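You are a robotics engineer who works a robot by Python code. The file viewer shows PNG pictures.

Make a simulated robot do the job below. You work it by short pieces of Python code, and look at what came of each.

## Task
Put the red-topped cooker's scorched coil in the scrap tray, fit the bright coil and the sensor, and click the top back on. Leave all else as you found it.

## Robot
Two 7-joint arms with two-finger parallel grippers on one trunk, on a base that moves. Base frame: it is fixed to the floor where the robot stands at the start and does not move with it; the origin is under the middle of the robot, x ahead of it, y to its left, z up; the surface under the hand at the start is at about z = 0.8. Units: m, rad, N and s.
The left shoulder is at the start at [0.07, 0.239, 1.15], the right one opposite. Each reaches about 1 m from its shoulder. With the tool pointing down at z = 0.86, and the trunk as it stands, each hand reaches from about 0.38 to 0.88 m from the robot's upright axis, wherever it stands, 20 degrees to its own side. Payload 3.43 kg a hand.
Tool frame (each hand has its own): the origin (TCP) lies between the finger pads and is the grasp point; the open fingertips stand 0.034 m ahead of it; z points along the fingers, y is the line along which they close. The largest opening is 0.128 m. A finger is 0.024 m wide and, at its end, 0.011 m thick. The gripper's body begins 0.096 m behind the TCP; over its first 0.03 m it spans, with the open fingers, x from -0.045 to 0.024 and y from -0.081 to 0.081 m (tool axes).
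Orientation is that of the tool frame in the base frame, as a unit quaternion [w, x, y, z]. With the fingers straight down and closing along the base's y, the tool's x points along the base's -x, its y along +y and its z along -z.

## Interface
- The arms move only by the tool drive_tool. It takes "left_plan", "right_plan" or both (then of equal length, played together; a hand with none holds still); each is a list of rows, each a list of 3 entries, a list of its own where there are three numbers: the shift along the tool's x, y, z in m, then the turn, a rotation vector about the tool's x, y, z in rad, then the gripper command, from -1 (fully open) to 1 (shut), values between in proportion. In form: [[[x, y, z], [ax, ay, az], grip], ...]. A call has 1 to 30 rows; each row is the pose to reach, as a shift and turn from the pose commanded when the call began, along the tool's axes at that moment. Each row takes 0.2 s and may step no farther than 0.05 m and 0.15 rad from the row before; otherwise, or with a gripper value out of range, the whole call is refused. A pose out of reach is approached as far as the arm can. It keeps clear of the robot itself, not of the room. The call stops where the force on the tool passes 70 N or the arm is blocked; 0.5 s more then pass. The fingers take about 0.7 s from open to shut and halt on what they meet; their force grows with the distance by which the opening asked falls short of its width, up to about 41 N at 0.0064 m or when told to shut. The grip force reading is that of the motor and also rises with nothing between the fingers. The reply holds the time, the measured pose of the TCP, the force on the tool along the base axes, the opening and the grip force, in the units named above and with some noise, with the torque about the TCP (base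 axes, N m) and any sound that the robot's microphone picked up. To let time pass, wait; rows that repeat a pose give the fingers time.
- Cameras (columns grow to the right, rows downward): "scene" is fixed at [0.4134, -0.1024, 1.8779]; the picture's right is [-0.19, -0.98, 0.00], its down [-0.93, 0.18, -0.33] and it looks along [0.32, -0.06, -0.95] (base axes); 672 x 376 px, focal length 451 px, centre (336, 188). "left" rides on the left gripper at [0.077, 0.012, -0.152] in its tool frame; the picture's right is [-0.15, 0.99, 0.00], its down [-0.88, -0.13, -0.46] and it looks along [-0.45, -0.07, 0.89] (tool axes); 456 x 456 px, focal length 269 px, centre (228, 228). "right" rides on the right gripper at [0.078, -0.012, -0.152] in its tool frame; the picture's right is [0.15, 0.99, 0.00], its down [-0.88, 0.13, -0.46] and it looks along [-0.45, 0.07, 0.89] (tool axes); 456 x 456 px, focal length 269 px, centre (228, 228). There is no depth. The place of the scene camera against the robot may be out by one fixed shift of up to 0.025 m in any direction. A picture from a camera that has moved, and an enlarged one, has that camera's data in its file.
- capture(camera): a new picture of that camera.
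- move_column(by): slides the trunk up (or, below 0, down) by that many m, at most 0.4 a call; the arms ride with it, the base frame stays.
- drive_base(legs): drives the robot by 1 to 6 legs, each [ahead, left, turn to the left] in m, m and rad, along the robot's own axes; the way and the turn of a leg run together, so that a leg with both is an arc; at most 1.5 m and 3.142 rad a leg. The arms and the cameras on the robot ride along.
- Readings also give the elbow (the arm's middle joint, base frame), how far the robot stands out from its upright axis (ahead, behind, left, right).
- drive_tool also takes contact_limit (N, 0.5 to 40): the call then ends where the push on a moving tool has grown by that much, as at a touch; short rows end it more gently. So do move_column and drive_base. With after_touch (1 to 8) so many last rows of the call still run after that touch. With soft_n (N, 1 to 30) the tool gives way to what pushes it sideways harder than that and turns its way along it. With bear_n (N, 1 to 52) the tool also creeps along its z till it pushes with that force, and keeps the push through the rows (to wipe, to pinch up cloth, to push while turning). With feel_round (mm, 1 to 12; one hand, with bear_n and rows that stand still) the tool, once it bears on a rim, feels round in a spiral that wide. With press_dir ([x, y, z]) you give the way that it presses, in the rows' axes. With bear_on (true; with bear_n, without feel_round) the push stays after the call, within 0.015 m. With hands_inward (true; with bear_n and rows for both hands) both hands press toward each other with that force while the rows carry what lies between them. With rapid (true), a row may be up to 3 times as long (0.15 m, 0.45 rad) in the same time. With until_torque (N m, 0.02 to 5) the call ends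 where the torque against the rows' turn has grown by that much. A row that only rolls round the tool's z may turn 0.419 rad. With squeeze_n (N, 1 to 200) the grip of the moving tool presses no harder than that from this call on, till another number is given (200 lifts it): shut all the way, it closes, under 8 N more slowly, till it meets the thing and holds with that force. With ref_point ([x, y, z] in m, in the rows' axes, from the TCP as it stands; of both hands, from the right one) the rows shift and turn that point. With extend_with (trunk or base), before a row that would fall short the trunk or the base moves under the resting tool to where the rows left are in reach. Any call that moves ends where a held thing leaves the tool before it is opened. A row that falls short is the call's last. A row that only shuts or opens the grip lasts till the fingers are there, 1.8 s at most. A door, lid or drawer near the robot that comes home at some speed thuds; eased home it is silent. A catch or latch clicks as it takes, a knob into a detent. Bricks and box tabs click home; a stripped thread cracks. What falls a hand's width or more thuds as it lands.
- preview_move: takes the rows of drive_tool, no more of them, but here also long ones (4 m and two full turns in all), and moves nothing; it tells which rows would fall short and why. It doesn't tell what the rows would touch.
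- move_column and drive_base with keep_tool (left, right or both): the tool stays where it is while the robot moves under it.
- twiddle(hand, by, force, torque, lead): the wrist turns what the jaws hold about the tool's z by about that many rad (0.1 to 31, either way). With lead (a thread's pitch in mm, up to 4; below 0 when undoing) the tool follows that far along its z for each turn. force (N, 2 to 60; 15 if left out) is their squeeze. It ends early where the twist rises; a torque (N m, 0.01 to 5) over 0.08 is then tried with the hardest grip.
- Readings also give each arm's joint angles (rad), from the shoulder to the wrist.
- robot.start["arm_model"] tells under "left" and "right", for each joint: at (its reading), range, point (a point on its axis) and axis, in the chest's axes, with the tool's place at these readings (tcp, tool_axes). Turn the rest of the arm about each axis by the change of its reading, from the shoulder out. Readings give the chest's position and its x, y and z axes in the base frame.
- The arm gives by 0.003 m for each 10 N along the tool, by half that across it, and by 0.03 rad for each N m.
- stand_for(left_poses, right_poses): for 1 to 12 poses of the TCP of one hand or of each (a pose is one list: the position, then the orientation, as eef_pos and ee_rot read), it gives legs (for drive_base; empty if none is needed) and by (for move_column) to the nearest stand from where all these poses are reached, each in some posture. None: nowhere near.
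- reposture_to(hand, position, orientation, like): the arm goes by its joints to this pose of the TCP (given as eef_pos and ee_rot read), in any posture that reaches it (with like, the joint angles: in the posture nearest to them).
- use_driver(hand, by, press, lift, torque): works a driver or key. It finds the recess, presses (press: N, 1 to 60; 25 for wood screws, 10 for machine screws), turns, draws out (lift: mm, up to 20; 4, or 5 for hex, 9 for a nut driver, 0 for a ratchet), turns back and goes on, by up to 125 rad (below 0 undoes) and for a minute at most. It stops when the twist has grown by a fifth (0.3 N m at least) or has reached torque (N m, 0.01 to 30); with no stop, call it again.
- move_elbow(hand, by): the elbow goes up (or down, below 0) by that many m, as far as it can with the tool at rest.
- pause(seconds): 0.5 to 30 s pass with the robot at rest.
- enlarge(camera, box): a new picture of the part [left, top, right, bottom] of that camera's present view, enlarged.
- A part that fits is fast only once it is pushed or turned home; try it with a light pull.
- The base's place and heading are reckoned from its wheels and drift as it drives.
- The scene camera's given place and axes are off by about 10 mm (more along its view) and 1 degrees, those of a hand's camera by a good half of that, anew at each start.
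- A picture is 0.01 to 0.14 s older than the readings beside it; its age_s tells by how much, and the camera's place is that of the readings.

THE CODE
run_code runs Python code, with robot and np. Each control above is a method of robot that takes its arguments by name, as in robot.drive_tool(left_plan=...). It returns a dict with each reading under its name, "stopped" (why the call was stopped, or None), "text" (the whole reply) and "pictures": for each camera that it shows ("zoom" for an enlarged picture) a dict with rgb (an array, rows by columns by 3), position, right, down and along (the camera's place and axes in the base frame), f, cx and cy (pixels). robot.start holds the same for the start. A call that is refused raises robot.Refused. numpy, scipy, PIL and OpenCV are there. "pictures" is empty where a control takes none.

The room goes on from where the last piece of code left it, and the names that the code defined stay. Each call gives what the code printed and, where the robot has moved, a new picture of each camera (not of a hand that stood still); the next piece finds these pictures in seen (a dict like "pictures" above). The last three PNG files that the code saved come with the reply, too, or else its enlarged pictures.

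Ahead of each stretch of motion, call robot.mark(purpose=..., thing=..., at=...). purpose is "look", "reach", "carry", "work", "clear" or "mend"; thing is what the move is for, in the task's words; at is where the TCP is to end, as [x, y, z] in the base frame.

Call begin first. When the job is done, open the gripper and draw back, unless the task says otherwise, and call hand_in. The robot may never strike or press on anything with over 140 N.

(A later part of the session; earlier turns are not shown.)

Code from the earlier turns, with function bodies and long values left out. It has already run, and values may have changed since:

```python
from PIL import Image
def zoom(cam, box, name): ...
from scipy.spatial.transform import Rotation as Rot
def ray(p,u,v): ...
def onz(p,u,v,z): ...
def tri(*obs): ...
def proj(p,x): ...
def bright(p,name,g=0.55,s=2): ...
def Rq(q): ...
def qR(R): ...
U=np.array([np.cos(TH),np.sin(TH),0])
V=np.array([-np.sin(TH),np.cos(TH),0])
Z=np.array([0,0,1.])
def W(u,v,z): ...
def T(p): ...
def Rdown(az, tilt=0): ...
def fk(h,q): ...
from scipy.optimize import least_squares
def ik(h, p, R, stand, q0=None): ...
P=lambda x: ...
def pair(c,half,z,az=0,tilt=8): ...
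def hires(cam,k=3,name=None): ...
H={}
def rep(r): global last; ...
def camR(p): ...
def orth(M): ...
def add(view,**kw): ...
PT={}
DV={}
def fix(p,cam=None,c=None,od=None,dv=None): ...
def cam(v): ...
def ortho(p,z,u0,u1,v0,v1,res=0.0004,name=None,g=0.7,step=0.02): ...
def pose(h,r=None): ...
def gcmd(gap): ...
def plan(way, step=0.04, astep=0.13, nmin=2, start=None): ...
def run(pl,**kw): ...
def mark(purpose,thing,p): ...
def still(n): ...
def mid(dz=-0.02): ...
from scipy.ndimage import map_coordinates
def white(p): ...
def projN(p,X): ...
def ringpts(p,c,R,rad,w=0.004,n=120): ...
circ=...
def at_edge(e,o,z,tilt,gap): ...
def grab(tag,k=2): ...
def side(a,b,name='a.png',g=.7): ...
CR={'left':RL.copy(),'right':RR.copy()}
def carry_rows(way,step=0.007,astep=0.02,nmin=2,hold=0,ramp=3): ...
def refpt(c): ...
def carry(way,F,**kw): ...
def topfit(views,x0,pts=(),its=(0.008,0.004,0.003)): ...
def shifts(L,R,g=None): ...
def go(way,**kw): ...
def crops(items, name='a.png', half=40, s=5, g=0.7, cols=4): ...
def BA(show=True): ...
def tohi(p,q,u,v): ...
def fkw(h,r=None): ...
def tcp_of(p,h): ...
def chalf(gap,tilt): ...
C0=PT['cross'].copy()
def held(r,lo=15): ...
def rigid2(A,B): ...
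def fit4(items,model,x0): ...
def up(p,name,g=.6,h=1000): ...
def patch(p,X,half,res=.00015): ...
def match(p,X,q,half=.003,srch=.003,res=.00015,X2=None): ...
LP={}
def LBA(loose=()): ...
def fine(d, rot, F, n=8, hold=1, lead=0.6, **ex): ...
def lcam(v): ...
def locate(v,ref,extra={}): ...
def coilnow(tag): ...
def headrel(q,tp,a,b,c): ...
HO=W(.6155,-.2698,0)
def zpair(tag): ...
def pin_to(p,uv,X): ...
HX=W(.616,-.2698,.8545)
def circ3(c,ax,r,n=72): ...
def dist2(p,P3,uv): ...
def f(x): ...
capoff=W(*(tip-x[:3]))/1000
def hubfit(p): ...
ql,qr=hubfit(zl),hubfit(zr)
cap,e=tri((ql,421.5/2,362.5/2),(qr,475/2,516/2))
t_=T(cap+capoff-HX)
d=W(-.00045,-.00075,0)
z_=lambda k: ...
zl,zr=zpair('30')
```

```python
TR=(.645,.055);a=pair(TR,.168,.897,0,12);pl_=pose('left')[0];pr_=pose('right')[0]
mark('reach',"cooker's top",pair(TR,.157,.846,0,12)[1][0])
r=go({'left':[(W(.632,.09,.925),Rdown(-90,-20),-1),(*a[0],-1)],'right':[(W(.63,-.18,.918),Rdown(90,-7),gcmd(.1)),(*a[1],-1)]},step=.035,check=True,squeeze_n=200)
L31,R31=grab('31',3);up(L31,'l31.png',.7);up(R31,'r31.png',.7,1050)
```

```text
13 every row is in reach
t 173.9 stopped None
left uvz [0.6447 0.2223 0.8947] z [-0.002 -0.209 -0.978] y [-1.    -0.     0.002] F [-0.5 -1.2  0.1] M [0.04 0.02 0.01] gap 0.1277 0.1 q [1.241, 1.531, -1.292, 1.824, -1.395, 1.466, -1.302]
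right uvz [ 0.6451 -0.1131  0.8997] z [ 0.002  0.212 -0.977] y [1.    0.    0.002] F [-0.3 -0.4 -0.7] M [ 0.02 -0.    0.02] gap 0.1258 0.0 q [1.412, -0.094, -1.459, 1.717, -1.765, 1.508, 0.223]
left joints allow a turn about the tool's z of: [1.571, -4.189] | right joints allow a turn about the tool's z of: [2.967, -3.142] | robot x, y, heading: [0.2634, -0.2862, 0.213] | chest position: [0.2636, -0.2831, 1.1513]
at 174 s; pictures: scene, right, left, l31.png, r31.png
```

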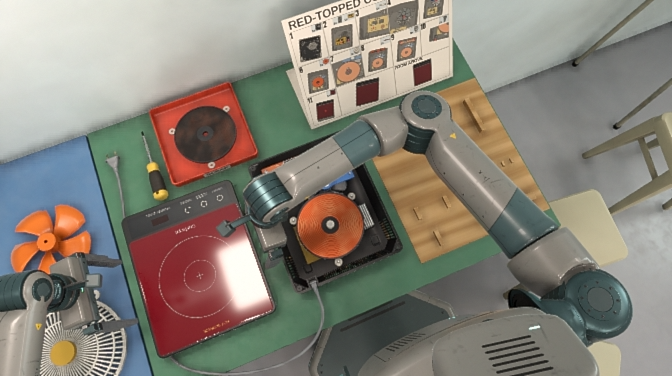

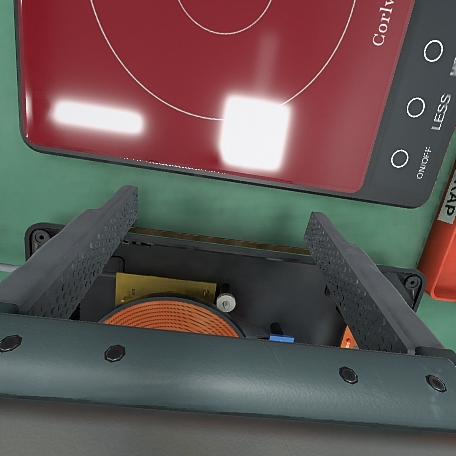

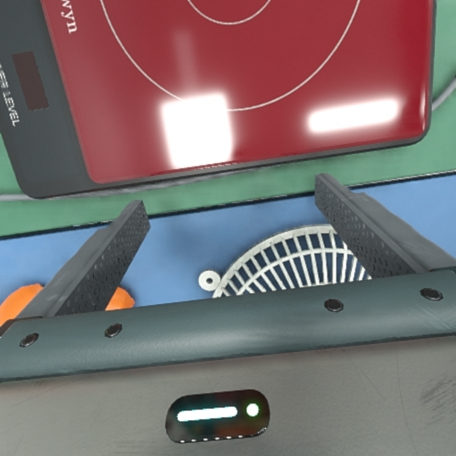

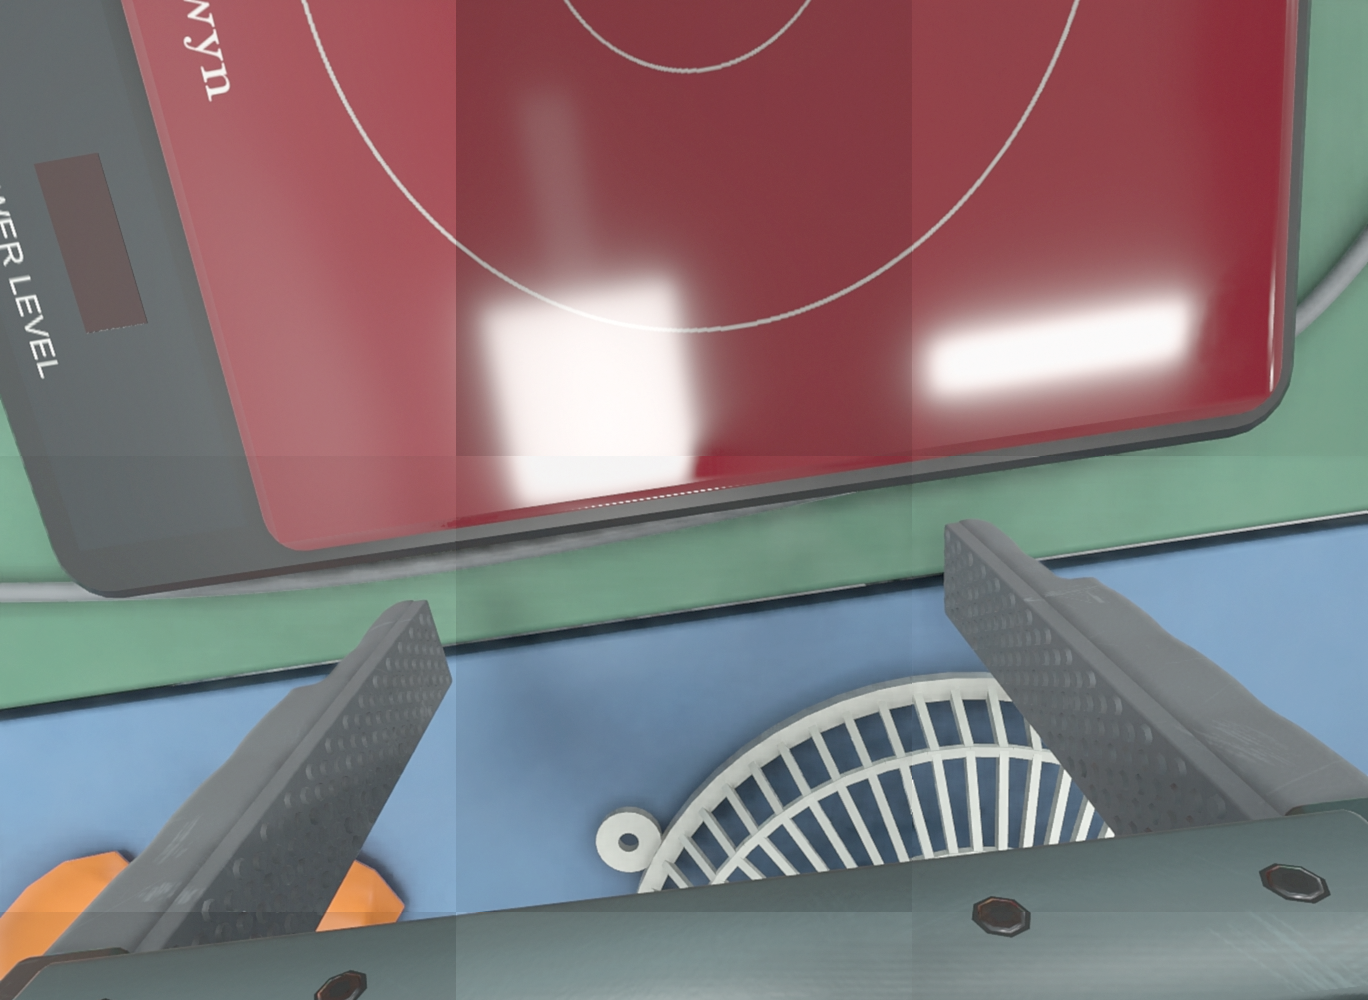

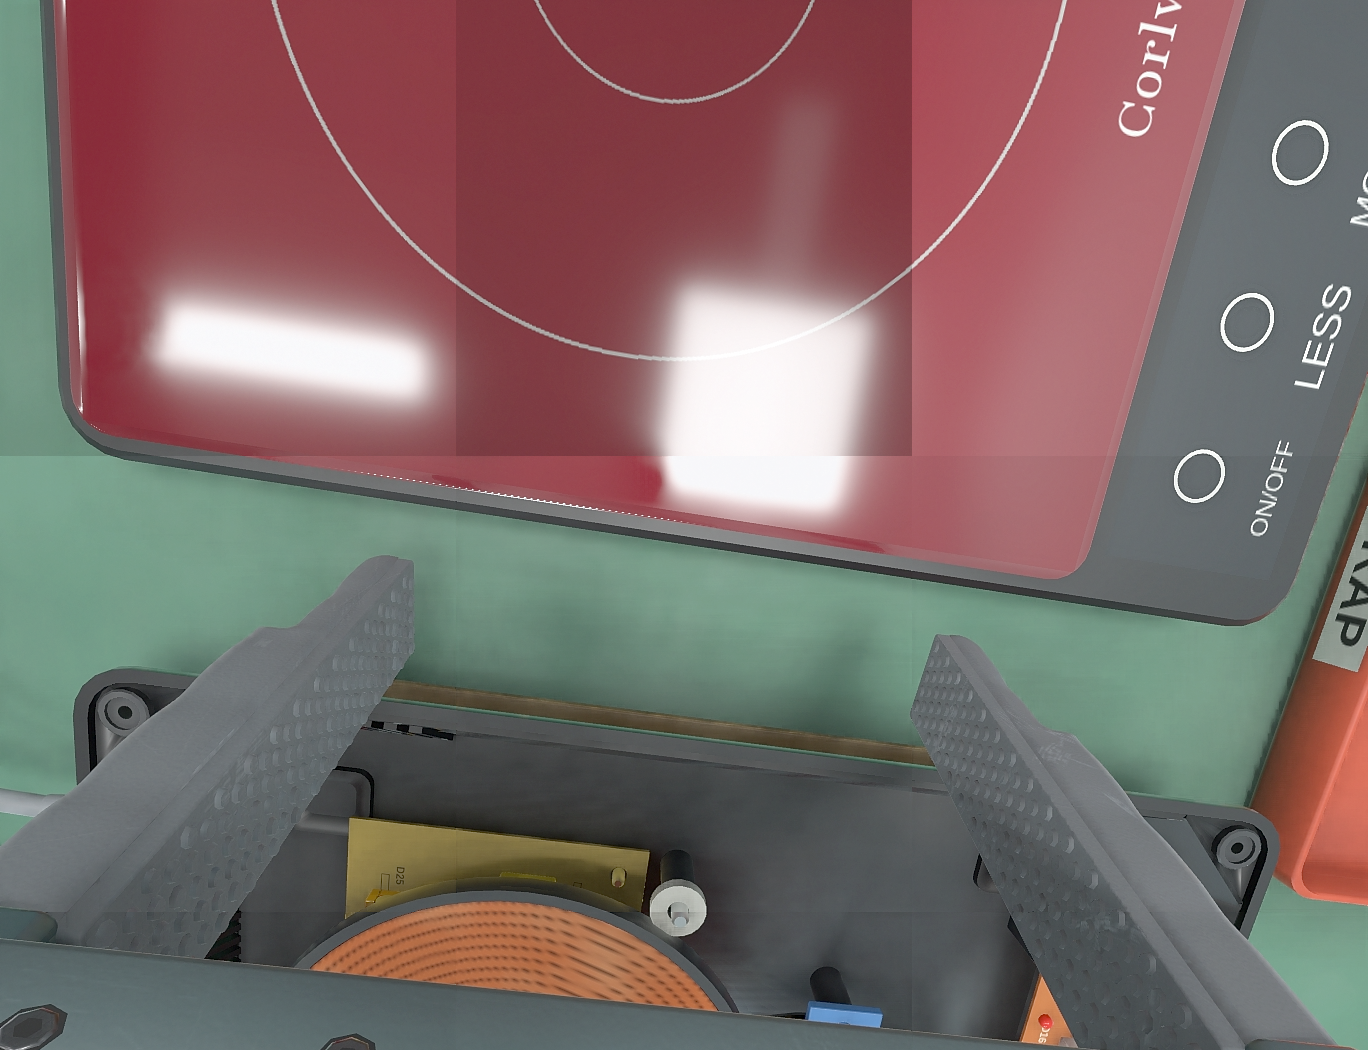

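```python
for v in('L1','R1','L2','R2'):
    out=[]
    for rad in(.0938,.0362):
        q=ringpts(cam(v),C0,np.eye(3),rad);d=[np.linalg.norm(onz(cam(v),*x,C0[2])-C0) for x in q];out.append((np.mean(d).round(4),np.std(d).round(4)))
    print(v,out)
pR=[(R31,'on',(1199.5,476)),(R31,'less',(1247.5,322)),(R31,'more',(1300.5,152.5))];pL=[(L31,'d1',(99,153)),(L31,'d2',(148,323)),(L31,'d3',(87,333)),(L31,'d4',(34,164))]
x0=[.623,.055,.842,0,0,0]
xa,*_=topfit([R31],x0,pR,(0,.005,.003));xb,*_=topfit([L31],x0,pL,(0,.005,.003))
print('boss',T(onz(R31,124.5,712,.856)),T(onz(R31,1236.5,848,.856)),[T(PT[k]) for k in('oNL','oFL','oNR')],T(LP['moFR']))
print(T(tcp_of(H['L31'],'left')),T(tcp_of(H['R31'],'right')))
L30=cam('L30');R30=cam('R30');L11=cam('L11')
ims=[ortho(p,.857,u0,u0+.05,v0,v0+.05,res=.000125,step=.005,g=.5) for p,u0,v0 in((R31,.48,-.175),(L11,.48,-.175),(L30,.48,-.175),(R30,.48,-.42),(R31,.795,-.175),(L11,.795,-.175),(L30,.795,-.175),(R30,.795,-.42))]
Image.fromarray(np.vstack([np.hstack([i[:399,:399] for i in ims[4:]]),np.hstack([i[:399,:399] for i in ims[:4]])])).save('corners.png')
```

```text
L1 [(np.float64(0.0936), np.float64(0.0002)), (np.float64(0.036), np.float64(0.0002))]
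R1 [(np.float64(0.0934), np.float64(0.0002)), (np.float64(0.0359), np.float64(0.0002))]
L2 [(np.float64(0.0937), np.float64(0.0003)), (np.float64(0.0361), np.float64(0.0002))]
R2 [(np.float64(0.0935), np.float64(0.0001)), (np.float64(0.0359), np.float64(0.0001))]
top [  0.6675   0.0523   0.7279  -1.9323 -43.3452  -0.7701] rms 0.99 16
top [ 0.6215  0.054   0.8387  0.609  -0.2531 -0.1114] rms 0.18 83
boss [ 0.5076 -0.1476  0.856 ] [ 0.8189 -0.1479  0.856 ] [array([ 0.5062, -0.1486,  0.8556]), array([ 0.8186, -0.1478,  0.8557]), array([ 0.5058, -0.3953,  0.8557])] [ 0.8182 -0.3941  0.8565]
[0.6449 0.2215 0.8953] [ 0.6469 -0.114   0.9005]
at 174 s; pictures: corners.png
```

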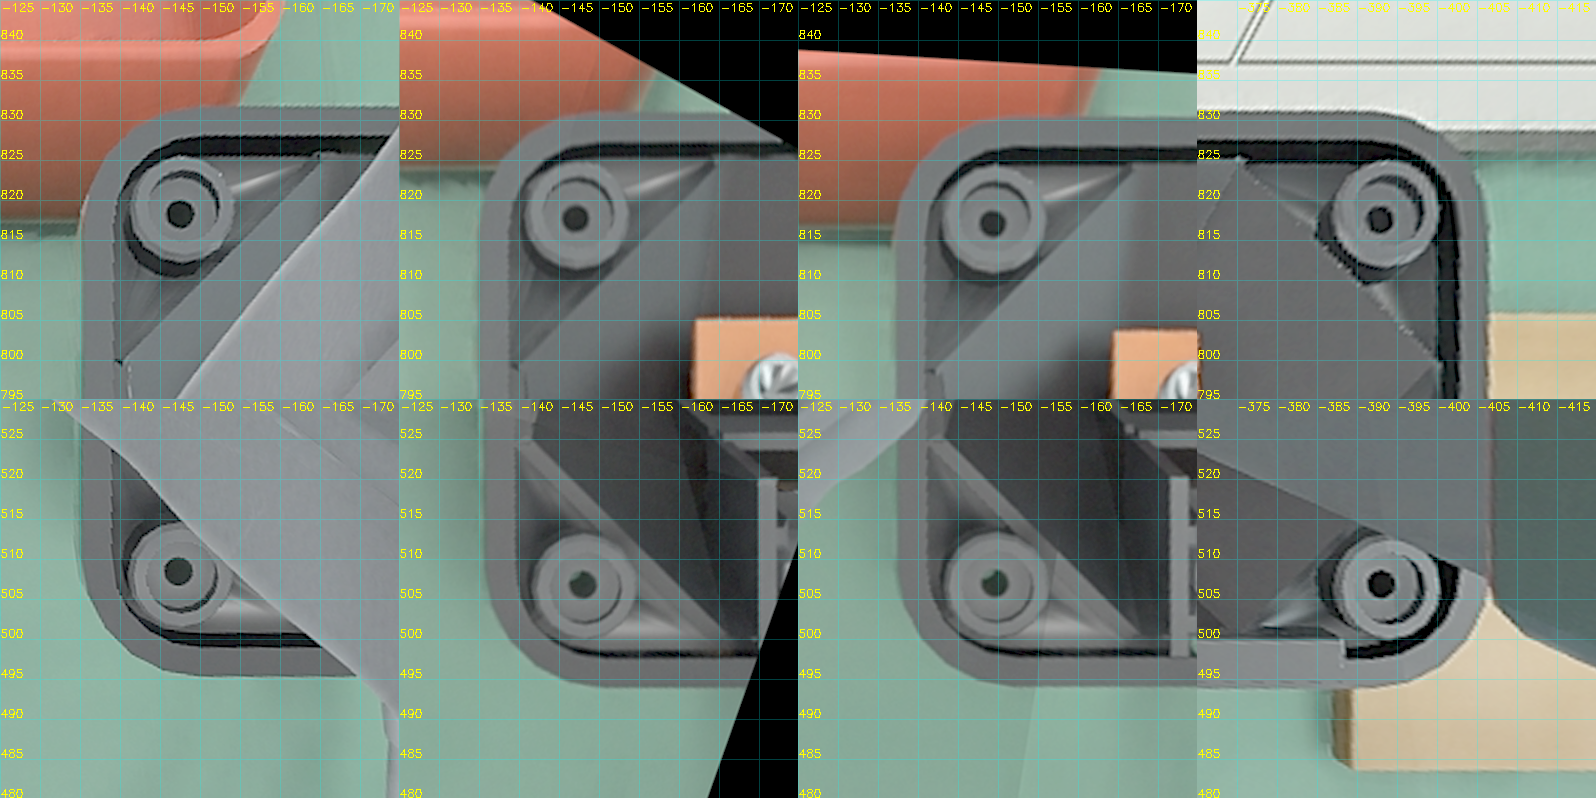

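```python
RINGS=(.0935,.036)
xa,*_=topfit([R31],x0,pR,(.005,.003));xb,*_=topfit([L31],x0,pL,(.005,.003))
yaw=(xa[5]+xb[5])/2;assert abs(yaw)<1 and abs(xa[2]-.842)<.006
def gp(x,i,hf,dz): return pair((x[0]+.0225,x[1]),hf,x[2]+.0047+dz,yaw,11.5)[i]
r=go({'left':[(*gp(xb,0,.1645,.008),-1),(*gp(xb,0,.159,0),-1)],'right':[(*gp(xa,1,.1645,.008),-1),(*gp(xa,1,.159,0),-1)]},step=.012)
if r['stopped'] is None and max(np.linalg.norm(r[h+'_wrist_force']) for h in CR)<5:
    r=run(still(6),bear_n=38,hands_inward=True,ref_point=refpt(mid()))
    mark('carry',"cooker's top",W(.655,-.427,.874))
    if held(r,20): r=carry([(0,0,.04)],38,step=.005,ramp=4,hold=2)
```

```text
top [ 0.6246  0.0538  0.8394 -0.0377 -0.193  -0.433 ] rms 0.09 91
top [ 0.6216  0.0544  0.8393  0.361   0.0042 -0.2845] rms 0.16 83
t 175.9 stopped None
left uvz [0.6466 0.2143 0.8436] z [-0.002 -0.204 -0.979] y [-1.     0.009  0.   ] F [-0.3 -0.  -0.9] M [ 0.01  0.04 -0.03] gap 0.1277 0.1 q [1.161, 1.511, -1.339, 1.833, -1.443, 1.346, -1.302]
right uvz [ 0.6474 -0.1053  0.8436] z [ 0.001  0.208 -0.978] y [ 1.    -0.007 -0.   ] F [-0.2  1.   0.3] M [-0.   -0.01 -0.04] gap 0.1258 0.1 q [1.337, -0.103, -1.532, 1.676, -1.843, 1.447, 0.206]
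left joints allow a turn about the tool's z of: [1.571, -4.189] | right joints allow a turn about the tool's z of: [3.142, -3.142] | robot x, y, heading: [0.2634, -0.2862, 0.213] | chest position: [0.2637, -0.2831, 1.1513]
t 177.4 stopped None
left uvz [0.6444 0.2099 0.8444] z [-0.001 -0.17  -0.985] y [-1.    -0.     0.001] F [ 1.3 38.2 -1.9] M [ 0.78  0.02 -0.08] gap 0.1277 0.2 q [1.159, 1.508, -1.333, 1.862, -1.487, 1.354, -1.248]
right uvz [ 0.6475 -0.1     0.8435] z [-0.003  0.174 -0.985] y [ 1.    -0.001 -0.003] F [ -3.  -39.7   6.5] M [-0.69  0.11  0.43] gap 0.1258 0.1 q [1.346, -0.136, -1.536, 1.628, -1.824, 1.471, 0.187]
left_mean force: [-4.36, 23.09, -0.72] | right_mean force: [2.6, -24.29, 3.6] | left joints allow a turn about the tool's z of: [1.745, -4.189] | right joints allow a turn about the tool's z of: [3.142, -3.142] | robot x, y, heading: [0.2633, -0.2863, 0.213] | chest position: [0.2639, -0.2838, 1.1518]
t 180.5 stopped None
left uvz [0.6462 0.21   0.8829] z [ 0.001 -0.169 -0.986] y [-1.    -0.003 -0.001] F [ 0.9 38.2 -3.2] M [ 0.79 -0.06  0.03] gap 0.1277 0.0 q [1.204, 1.52, -1.276, 1.883, -1.456, 1.449, -1.229]
right uvz [ 0.6499 -0.1012  0.8799] z [-0.003  0.167 -0.986] y [ 1.     0.002 -0.002] F [ -1.  -37.8  -4. ] M [-0.78 -0.    0.45] gap 0.1258 0.2 q [1.398, -0.141, -1.494, 1.641, -1.772, 1.515, 0.197]
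left_mean force: [-6.67, 37.36, -3.02] | right_mean force: [6.98, -37.58, -3.79] | left joints allow a turn about the tool's z of: [1.745, -4.189] | right joints allow a turn about the tool's z of: [2.967, -3.142] | robot x, y, heading: [0.2634, -0.2862, 0.213] | chest position: [0.2647, -0.2825, 1.1511]
mid [0.6481 0.0544 0.8814] sep [-0.0037  0.3112  0.003 ] az 0.69 sumF [-0.1  0.4 -7.2] ('mean', array([ 0.26, -0.28, -6.81]))
at 180 s; pictures: scene, right, left
```

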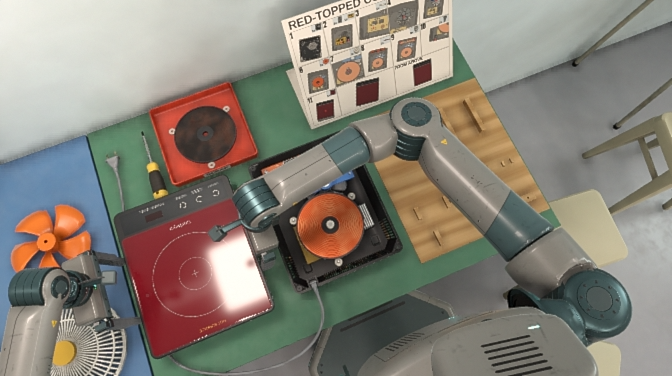

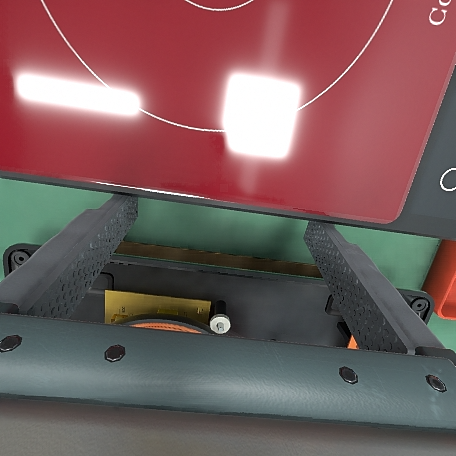

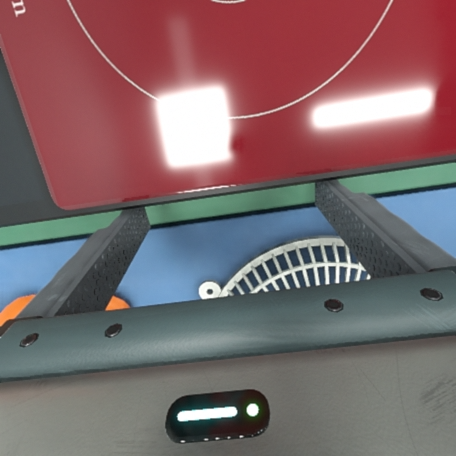

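```python
r=carry([(0,-.001,.022),(.001,-.014,.031),(.003,-.10,.031)],40,step=.006,ramp=5)
if held(r,22): r=carry([(.003,-.125,0)],40,step=.006,ramp=5)
if held(r,22):
    m=T(mid(0));du,dv=.6555-m[0],-.2716-m[1]
    r=carry([(du*.9,dv*.93,.909-m[2]),(du,dv,.897-m[2])],38,step=.006,ramp=5,hold=1)
L32,R32=grab('32',3);up(L32,'l32.png',.7);up(R32,'r32.png',.7,1050)
side(cam('L3'),cam('R3'),'ref3.png')
```

```text
t 185.9 stopped None
left uvz [0.6485 0.1092 0.9146] z [-0.    -0.164 -0.986] y [-1.     0.001 -0.   ] F [ 0.3 39.7 -3.5] M [ 0.8  -0.07 -0.08] gap 0.1277 0.1 q [1.239, 1.414, -1.204, 2.084, -1.468, 1.527, -0.918]
right uvz [ 0.6499 -0.2019  0.9102] z [-0.001  0.169 -0.986] y [ 1.    -0.001 -0.001] F [ -0.2 -40.6  -3.6] M [-0.79  0.03  0.3 ] gap 0.1258 0.1 q [1.431, 0.084, -1.442, 1.901, -1.709, 1.56, 0.234]
left joints allow a turn about the tool's z of: [2.094, -3.84] | right joints allow a turn about the tool's z of: [2.793, -3.142] | robot x, y, heading: [0.2634, -0.2862, 0.213] | chest position: [0.2646, -0.2839, 1.1509]
mid [ 0.6492 -0.0463  0.9124] sep [-0.0013  0.311   0.0044] az 0.24 sumF [ 0.1 -0.9 -7.1] 
t 191.3 stopped None
left uvz [ 0.6512 -0.0161  0.9145] z [-0.002 -0.166 -0.986] y [-1.     0.006  0.001] F [ 0.2 40.5 -3.5] M [ 0.83 -0.05 -0.15] gap 0.1277 0.0 q [1.257, 1.18, -1.194, 2.241, -1.529, 1.569, -0.539]
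right uvz [ 0.6524 -0.3249  0.9103] z [-0.001  0.169 -0.986] y [ 1.    -0.004 -0.001] F [ -0.9 -40.4  -4.2] M [-0.79  0.01  0.24] gap 0.1258 0.4 q [1.412, 0.38, -1.41, 2.133, -1.674, 1.567, 0.171]
left joints allow a turn about the tool's z of: [2.443, -3.491] | right joints allow a turn about the tool's z of: [2.793, -3.142] | robot x, y, heading: [0.2634, -0.2862, 0.213] | chest position: [0.2645, -0.2857, 1.151]
mid [ 0.6518 -0.1705  0.9124] sep [-0.0012  0.3088  0.0042] az 0.22 sumF [-0.7  0.1 -7.7] 
t 196.2 stopped None
left uvz [ 0.6543 -0.1188  0.8999] z [-0.002 -0.166 -0.986] y [-1.     0.004  0.001] F [ 0.7 38.8 -3.4] M [ 0.78 -0.03 -0.07] gap 0.1277 0.0 q [1.257, 0.93, -1.229, 2.281, -1.614, 1.597, -0.264]
right uvz [ 0.6568 -0.4283  0.8932] z [-0.002  0.17  -0.985] y [ 1.    -0.002 -0.002] F [  0.7 -39.5  -4.5] M [-0.82 -0.02  0.25] gap 0.1258 0.2 q [1.36, 0.642, -1.386, 2.241, -1.672, 1.548, 0.014]
left joints allow a turn about the tool's z of: [2.618, -3.142] | right joints allow a turn about the tool's z of: [2.967, -2.967] | robot x, y, heading: [0.2634, -0.2862, 0.213] | chest position: [0.2654, -0.286, 1.1502]
mid [ 0.6556 -0.2735  0.8965] sep [-0.0025  0.3094  0.0067] az 0.46 sumF [ 1.5 -0.7 -7.9]
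at 196 s; pictures: scene, right, left, l32.png, r32.png
```

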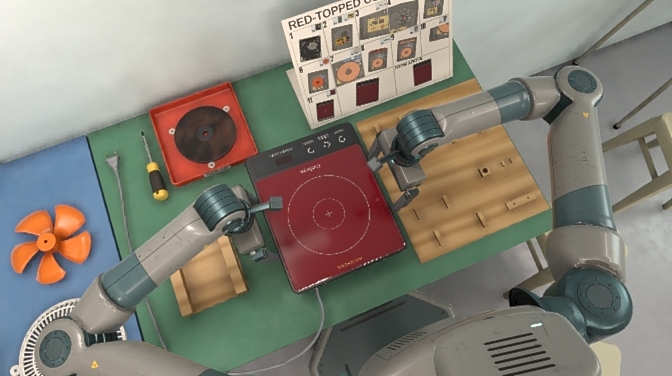

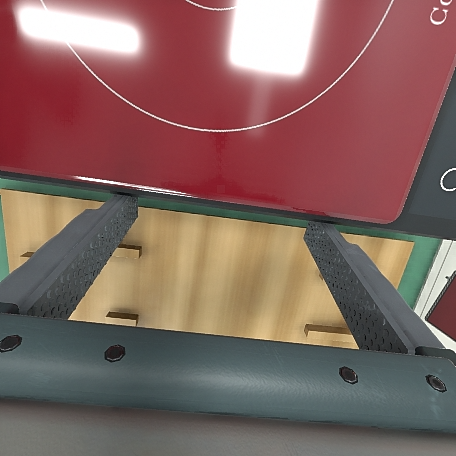

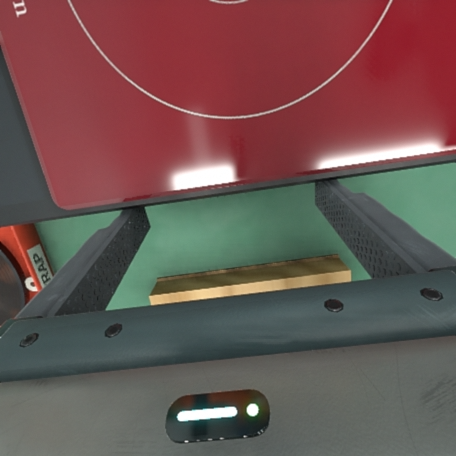

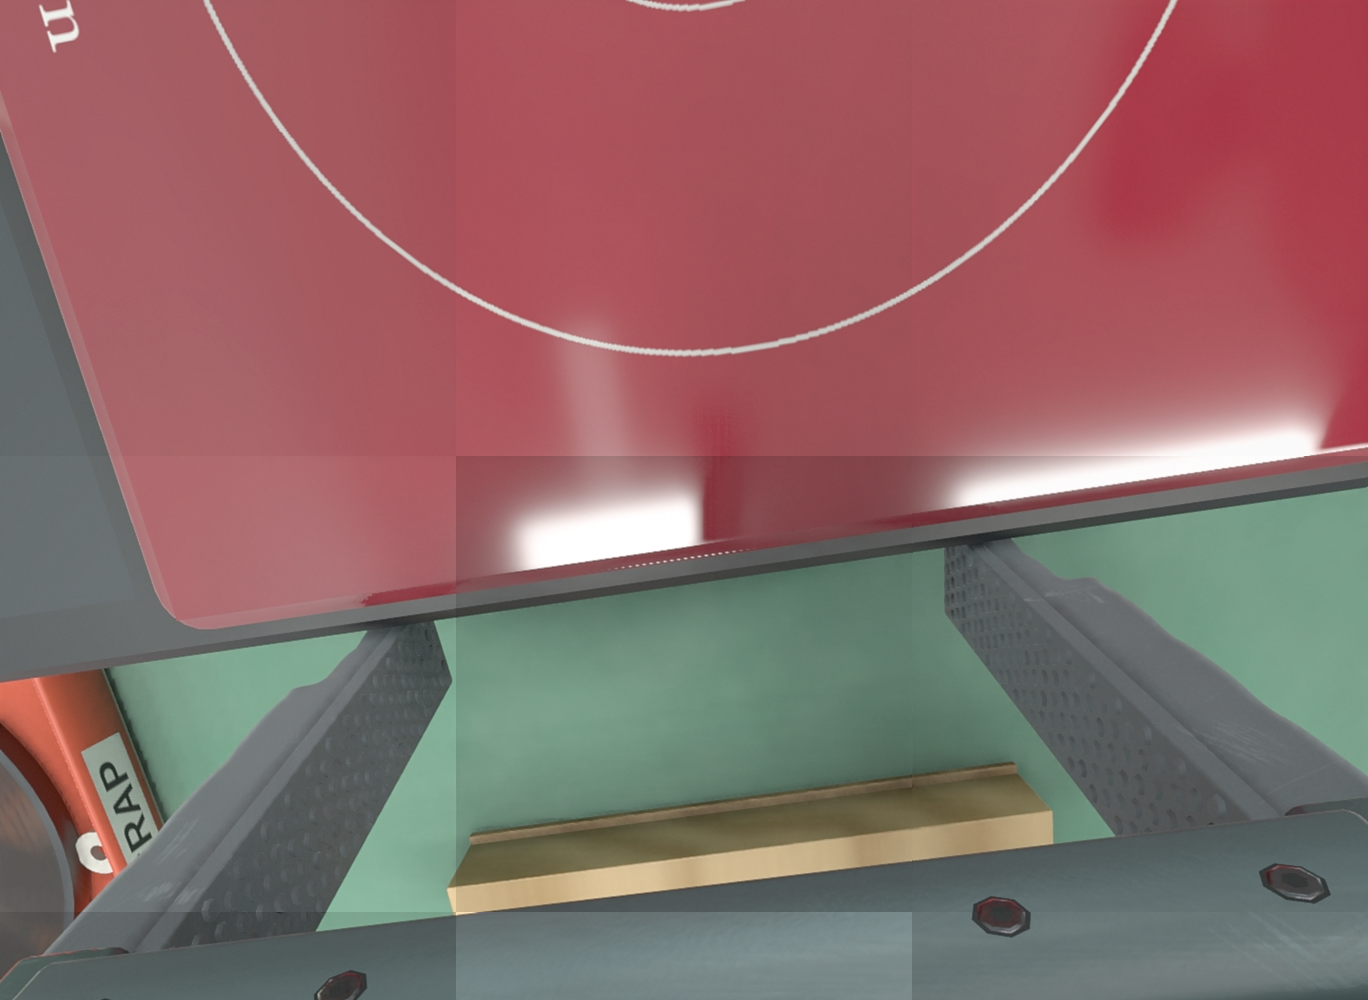

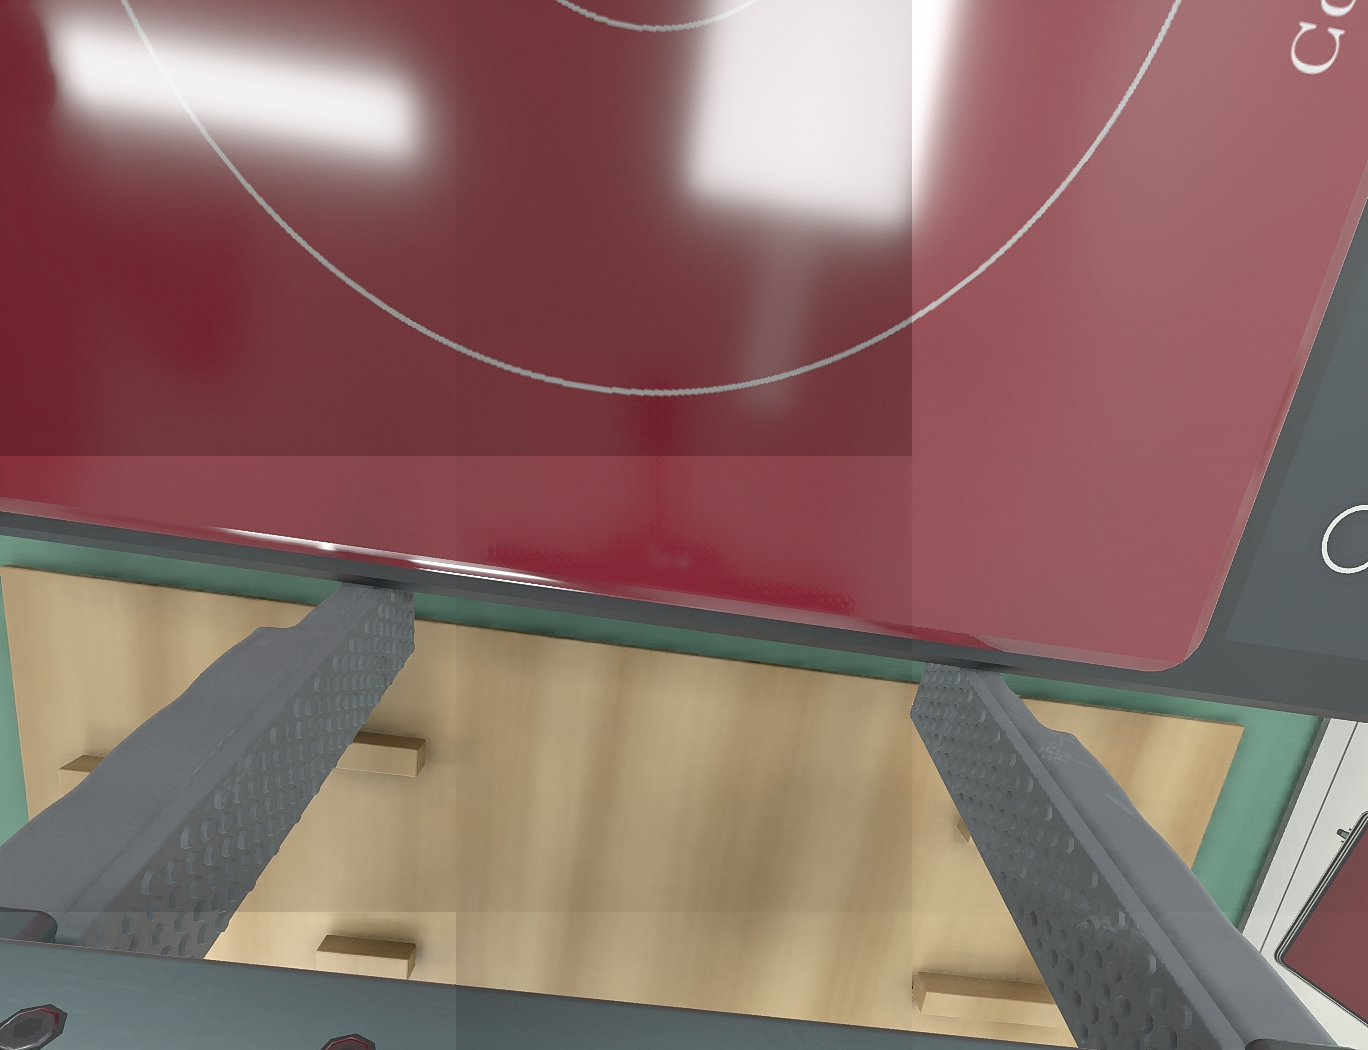

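```python
def blobring(p,X,rad=.0069):
    im=p['rgb'][...,1].astype(float);c=X.copy()
    for it in range(4):
        P_=[]
        for a in np.linspace(0,2*np.pi,36,endpoint=False):
            rr=np.linspace(.003,.0115,40);Y=c+np.outer(rr,U*np.cos(a)+V*np.sin(a));uv=projN(p,Y)
            if uv.min()<1 or uv[:,0].max()>im.shape[1]-1: continue
            s=map_coordinates(im,[uv[:,1]-.5,uv[:,0]-.5],order=1);k=np.clip(s-(s.max()+s.min())/2,0,None)
            if s.max()-s.min()>40: P_.append(T(k@Y/k.sum()))
        if len(P_)<12: return None
        cc,_=circ(P_);c=W(cc[0],cc[1],X[2])
    return proj(p,c)
L2,R2,S1=cam('L2'),cam('R2'),cam('S1')
LM={'L':[(onz(L2,453,815,PT['r1'][2]),.004),(onz(L2,1022,742,PT['r3'][2]),.004),(onz(L2,475,774,.802),.004),(onz(L2,989,708,.802),.004)],
    'R':[(onz(R2,1198,672,.804),.005),(onz(R2,450,708,.819),.004),(onz(R2,352,893,.816),.004),(onz(R2,436,901,.816),.004),(onz(R2,900,933,.82),.004),(onz(R2,1230,885,.828),.004)]}
BTN={k:onz(S1,*blobring(S1,PT[k]),PT[k][2]) for k in('on','less','more')}
ONR=onz(R2,*blobring(R2,PT['on']),PT['on'][2])
def ringc(p):
    P_=[(T(onz(p,*x,C0[2]))[:2],rad) for rad in RINGS for x in ringpts(p,C0,np.eye(3),rad)]
    s=least_squares(lambda x:[(np.linalg.norm(a-x[:2])-rad)*1000 for a,rad in P_],T(C0)[:2],x_scale=.001,loss='soft_l1',f_scale=.3);return W(*s.x,C0[2])
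RCN={'L':ringc(L2),'R':ringc(R2),'S':ringc(S1)};print({k:T(v) for k,v in RCN.items()})
def toppose(tag,x0):
    z=robot.enlarge(camera='scene',box=[200,125,460,270])['pictures']['zoom'];z['cam']='scene';sc_=fix(z,dv=DV['S1'])
    cs={'L':fix(H['L'+tag]),'R':fix(H['R'+tag]),'S':sc_};lm=[]
    for s,ref in(('L',L2),('R',R2)):
        for X,hf in LM[s]:
            uv,q=match(ref,X,cs[s],hf,.005)
            if q>.8: lm.append((s,X,uv))
    x=np.r_[x0,np.zeros(12)]
    def un(x): return W(*x[:3]),Rot.from_rotvec(W(*np.radians(x[3:6]))).as_matrix(),{'L':fix(H['L'+tag],dv=x[6:12]),'R':fix(H['R'+tag],dv=x[12:]),'S':sc_}
    for w in(.007,.004):
        c,R,cs=un(x);rg=[(s,rad,ringpts(cs[s],c,R,rad,w,60)) for s in 'LRS' for rad in RINGS]
        bt=[(s,X,blobring(cs[s],c+R@(X-C0))) for s,X in [('S',BTN[k]) for k in BTN]+[('R',ONR)]];bt=[b for b in bt if b[2] is not None]
        def f(x,rp=False):
            c,R,cs=un(x);n=R@Z;res=[]
            for s,rad,q in rg:
                cc=c+R@(RCN[s]-C0)
                for uv in q:
                    o_,d_=ray(cs[s],*uv);res.append((np.linalg.norm(o_+d_*((cc-o_)@n)/(d_@n)-cc)-rad)/(.0006 if s=='S' else .0003))
            e1=[(proj(cs[s],c+R@(X-C0))-uv)/(.25 if s=='S' else .8) for s,X,uv in bt];e2=[(proj(cs[s],X)-uv)/.7 for s,X,uv in lm]
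            if rp: print('ring',np.std(res).round(2),'btn',np.round(e1,1).tolist(),'lm',[l[0] for l in lm],np.round(e2,1).tolist())
            return np.r_[res,np.ravel(e1),np.ravel(e2),x[6:]/np.tile(np.r_[[.002]*3,[.003]*3],2)]
        s_=least_squares(f,x,x_scale=[.001]*3+[.3]*3+[.002]*12,loss='soft_l1',f_scale=1.5);x=s_.x
    f(x,True);sd=np.sqrt(np.diag(np.linalg.inv(s_.jac.T@s_.jac)))[:6]
    print('offset mm',(x[:3]-T(C0))*1000,'rot deg',x[3:6],'sd',sd[:3]*1000,sd[3:],'cams',(x[6:]*1000).round(1));return x[:6]
xt=toppose('32',[.633,-.273,.891,1,0,0])
```

```text
{'L': array([ 0.6323, -0.2716,  0.8693]), 'R': array([ 0.6328, -0.2719,  0.8693]), 'S': array([ 0.6322, -0.2721,  0.8693])}
ring 0.27 btn [[0.0, -0.1], [0.0, 0.0], [-0.0, 0.1], [0.2, 0.2]] lm ['L', 'L', 'L', 'L', 'R', 'R', 'R', 'R'] [[0.3, 0.8], [0.1, 0.9], [0.1, -0.6], [-0.9, -0.7], [-1.7, -1.3], [0.7, 0.5], [-0.5, -0.8], [0.6, 2.9]]
offset mm [ 0.3528 -1.9446 24.1617] rot deg [ 0.8937  0.2686 -0.4021] sd [0.1254 0.0853 0.4984] [0.2736 0.1825 0.0423] cams [ 0.4  0.8 -1.   0.6 -2.5  2.5  0.7  1.1 -0.7  0.1 -1.   1.3]
at 196 s; pictures: 686_zoom.png
```

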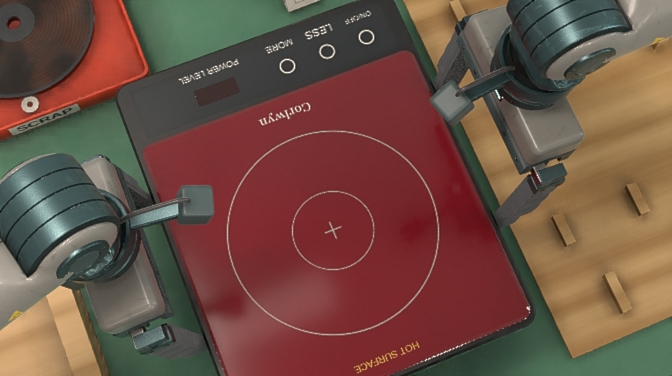

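```python
r=fine((-.0003,.00185,-.014),(-.9,-.2,.40),36,n=8,hold=1)
grab('33',3);xt=toppose('33',[.6328,-.272,.8795,0,0,0])
```

```text
t 198.3 stopped None
left uvz [ 0.6542 -0.115   0.883 ] z [-0.001 -0.178 -0.984] y [-1.    -0.003  0.002] F [ 1.4 36.3 -3.6] M [ 0.75 -0.01 -0.09] gap 0.1277 0.1 q [1.22, 0.946, -1.237, 2.283, -1.649, 1.564, -0.276]
right uvz [ 0.6583 -0.4252  0.8833] z [-0.003  0.152 -0.988] y [ 1.     0.003 -0.003] F [ -1.2 -35.6  -3.4] M [-0.74  0.    0.33] gap 0.1258 0.0 q [1.347, 0.628, -1.403, 2.229, -1.695, 1.553, 0.007]
left joints allow a turn about the tool's z of: [2.618, -3.316] | right joints allow a turn about the tool's z of: [2.967, -2.967] | robot x, y, heading: [0.2634, -0.2862, 0.213] | chest position: [0.2654, -0.286, 1.1502]
mid [ 0.6562 -0.2701  0.8831] sumF [ 0.2  0.7 -7. ] 
ring 0.31 btn [[-0.2, -0.6], [-0.1, -0.1], [-0.1, -0.1], [-0.1, 0.2]] lm ['L', 'L', 'R', 'R', 'R'] [[0.2, 0.1], [-0.5, -0.2], [-2.5, -2.3], [0.6, -0.1], [0.8, 3.9]]
offset mm [ 0.0165 -0.6069 10.2717] rot deg [-0.0924  0.3142  0.0699] sd [0.1315 0.087  0.5357] [0.2933 0.1889 0.0446] cams [ 0.1  0.7 -0.5  1.8 -2.4  1.   0.2 -1.3 -0.5 -2.4 -0.4  2.3]
at 198 s; pictures: scene, right, left, 704_zoom.png, 705_zoom.png, 706_zoom.png
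```

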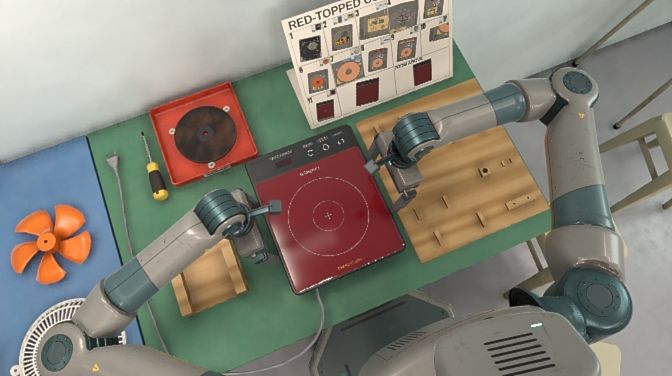

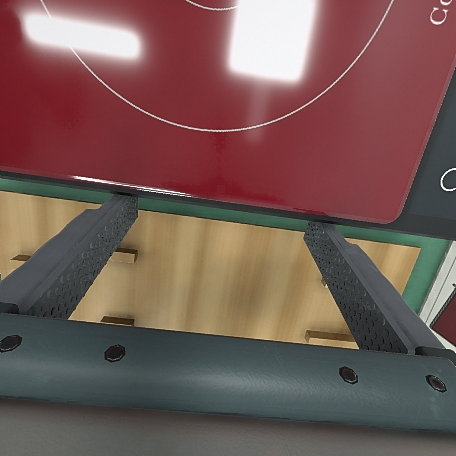

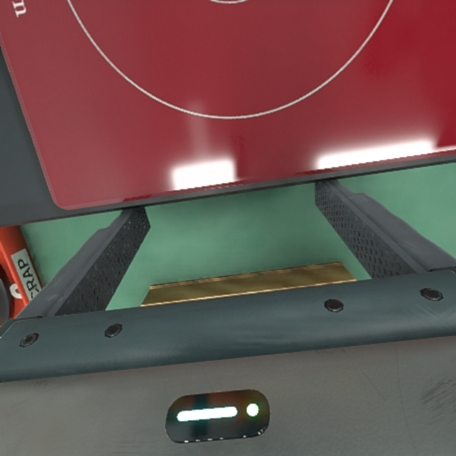

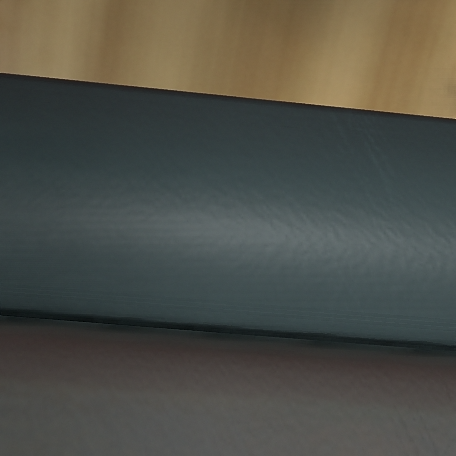

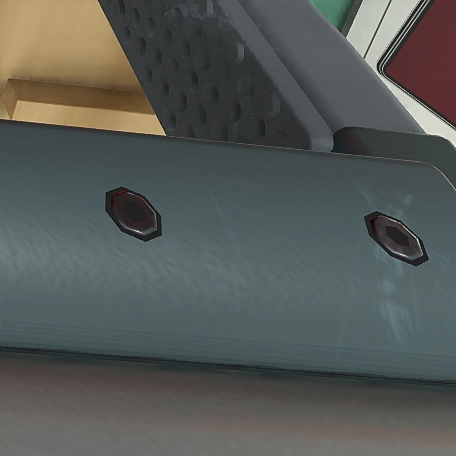

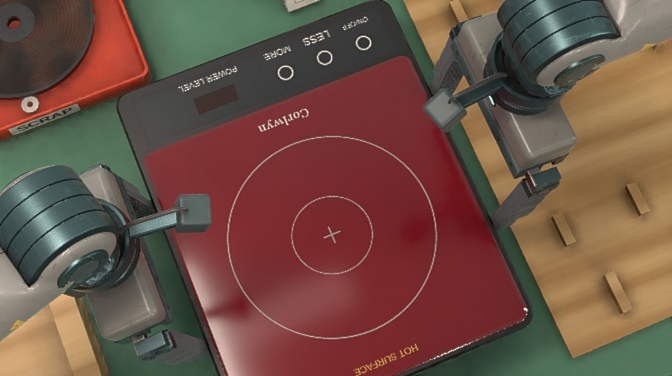

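```python
r=fine((0,.0005,-.0118),(0,-.1,-.04),36,n=9,hold=2,lead=.3)
L34,R34=grab('34',3);xt=toppose('34',[.6328,-.272,.871,0,0,0]);side(L34,R34,'t34.png');Image.open('t34.png').resize((1368,520)).save('t34.png')
```

```text
t 200.7 stopped None
left uvz [ 0.6542 -0.1162  0.8745] z [ 0.003 -0.183 -0.983] y [-1.    -0.003 -0.002] F [-0.3 34.8  3. ] M [ 0.63 -0.04 -0.12] gap 0.1277 0.1 q [1.199, 0.949, -1.243, 2.276, -1.672, 1.548, -0.29]
right uvz [ 0.6578 -0.425   0.8752] z [-0.003  0.165 -0.986] y [ 1.     0.002 -0.003] F [ -0.3 -36.7   5.7] M [-0.61  0.18  0.21] gap 0.1258 0.1 q [1.328, 0.632, -1.408, 2.225, -1.717, 1.538, -0.002]
left_mean force: [-7.35, 35.36, 2.23] | right_mean force: [7.89, -36.43, 6.34] | left joints allow a turn about the tool's z of: [2.618, -3.316] | right joints allow a turn about the tool's z of: [2.967, -2.967] | robot x, y, heading: [0.2634, -0.2863, 0.213] | chest position: [0.2632, -0.2867, 1.1517]
mid [ 0.656  -0.2706  0.8749] sumF [-0.6 -1.9  8.7] [ 0.31 -1.16  8.57]
ring 0.29 btn [[-0.0, -0.4], [-0.2, -0.1], [-0.2, -0.1], [-0.1, 0.2]] lm ['L', 'L', 'R', 'R', 'R'] [[0.3, 0.1], [-0.5, -0.1], [-3.6, -3.1], [0.6, 0.1], [0.8, 4.1]]
offset mm [0.1881 0.3198 1.8145] rot deg [-0.2774  0.1682 -0.004 ] sd [0.1327 0.0867 0.554 ] [0.2867 0.2004 0.0451] cams [ 0.3  0.1  0.4  1.8 -1.6  0.7 -0.4 -0.9 -0.4 -2.9 -1.4  1.8]
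at 201 s; pictures: scene, right, left, t34.png
```

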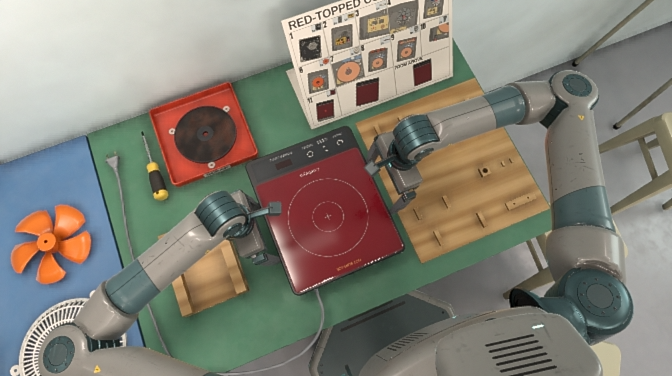

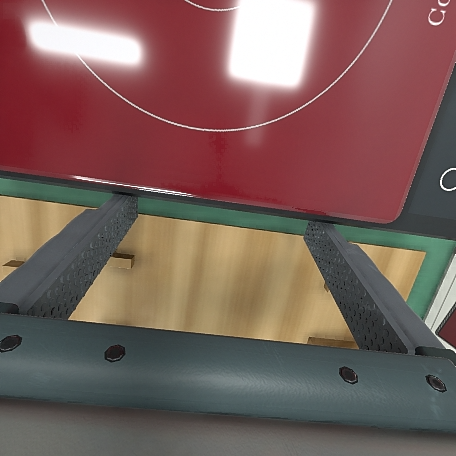

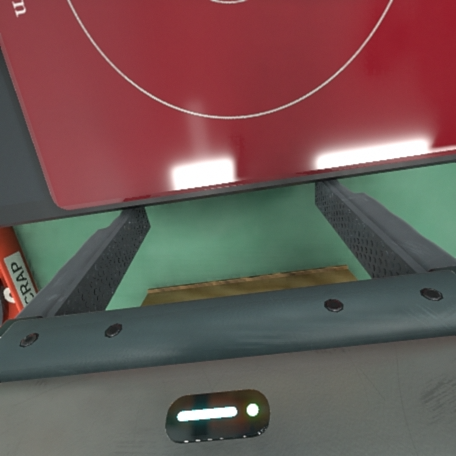

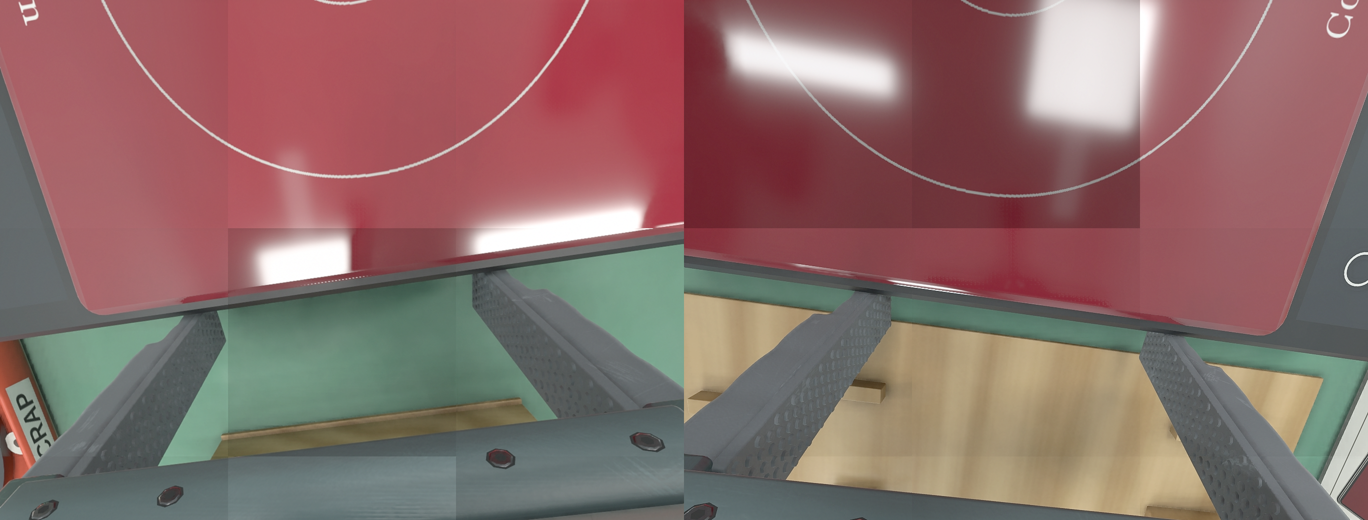

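```python
mark('work',"cooker's top",pose('right')[0]-Z*.003)
r=fine((0,0,-.005),(-.1,0,0),42,n=6,hold=2)
grab('35',3);xt=toppose('35',[.6328,-.272,.870,0,0,0]);Image.fromarray(H['R35']['rgb'][::4,::4]).save('t35.png')
```

```text
t 202.6 stopped None
left uvz [ 0.6535 -0.1162  0.8738] z [ 0.001 -0.19  -0.982] y [-1.    -0.007  0.   ] F [-2.8 40.9 15.8] M [ 0.5   0.12 -0.01] gap 0.1277 0.2 q [1.192, 0.951, -1.241, 2.271, -1.672, 1.539, -0.298]
right uvz [ 0.6588 -0.4265  0.8738] z [-0.003  0.165 -0.986] y [ 1.     0.005 -0.002] F [ -1.  -40.6  14.8] M [-0.55  0.31  0.24] gap 0.1258 0.1 q [1.325, 0.634, -1.408, 2.22, -1.719, 1.536, -0.009]
left_mean force: [-11.51, 40.0, 14.76] | right_mean force: [8.94, -43.32, 15.92] | left joints allow a turn about the tool's z of: [2.618, -3.316] | right joints allow a turn about the tool's z of: [3.142, -2.967] | robot x, y, heading: [0.2634, -0.2863, 0.213] | chest position: [0.2621, -0.2874, 1.153] | heard: snap
mid [ 0.6562 -0.2714  0.8738] sumF [-3.8  0.3 30.6] [-3.19 -2.72 30.68]
ring 0.29 btn [[-0.2, -0.6], [-0.2, -0.2], [-0.2, 0.0], [-0.2, 0.4]] lm ['L', 'L', 'R', 'R', 'R'] [[0.3, 0.3], [-0.6, -0.2], [-3.7, -2.8], [0.8, 0.0], [0.9, 3.9]]
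offset mm [ 0.0531 -0.0292  0.8165] rot deg [-0.334   0.1755  0.0414] sd [0.1324 0.0867 0.5522] [0.2881 0.2006 0.0453] cams [ 0.8 -0.1  0.   0.9 -1.7  0.2 -0.3 -1.4  0.5 -3.1 -0.5  1.7]
at 203 s; pictures: scene, t35.png
```

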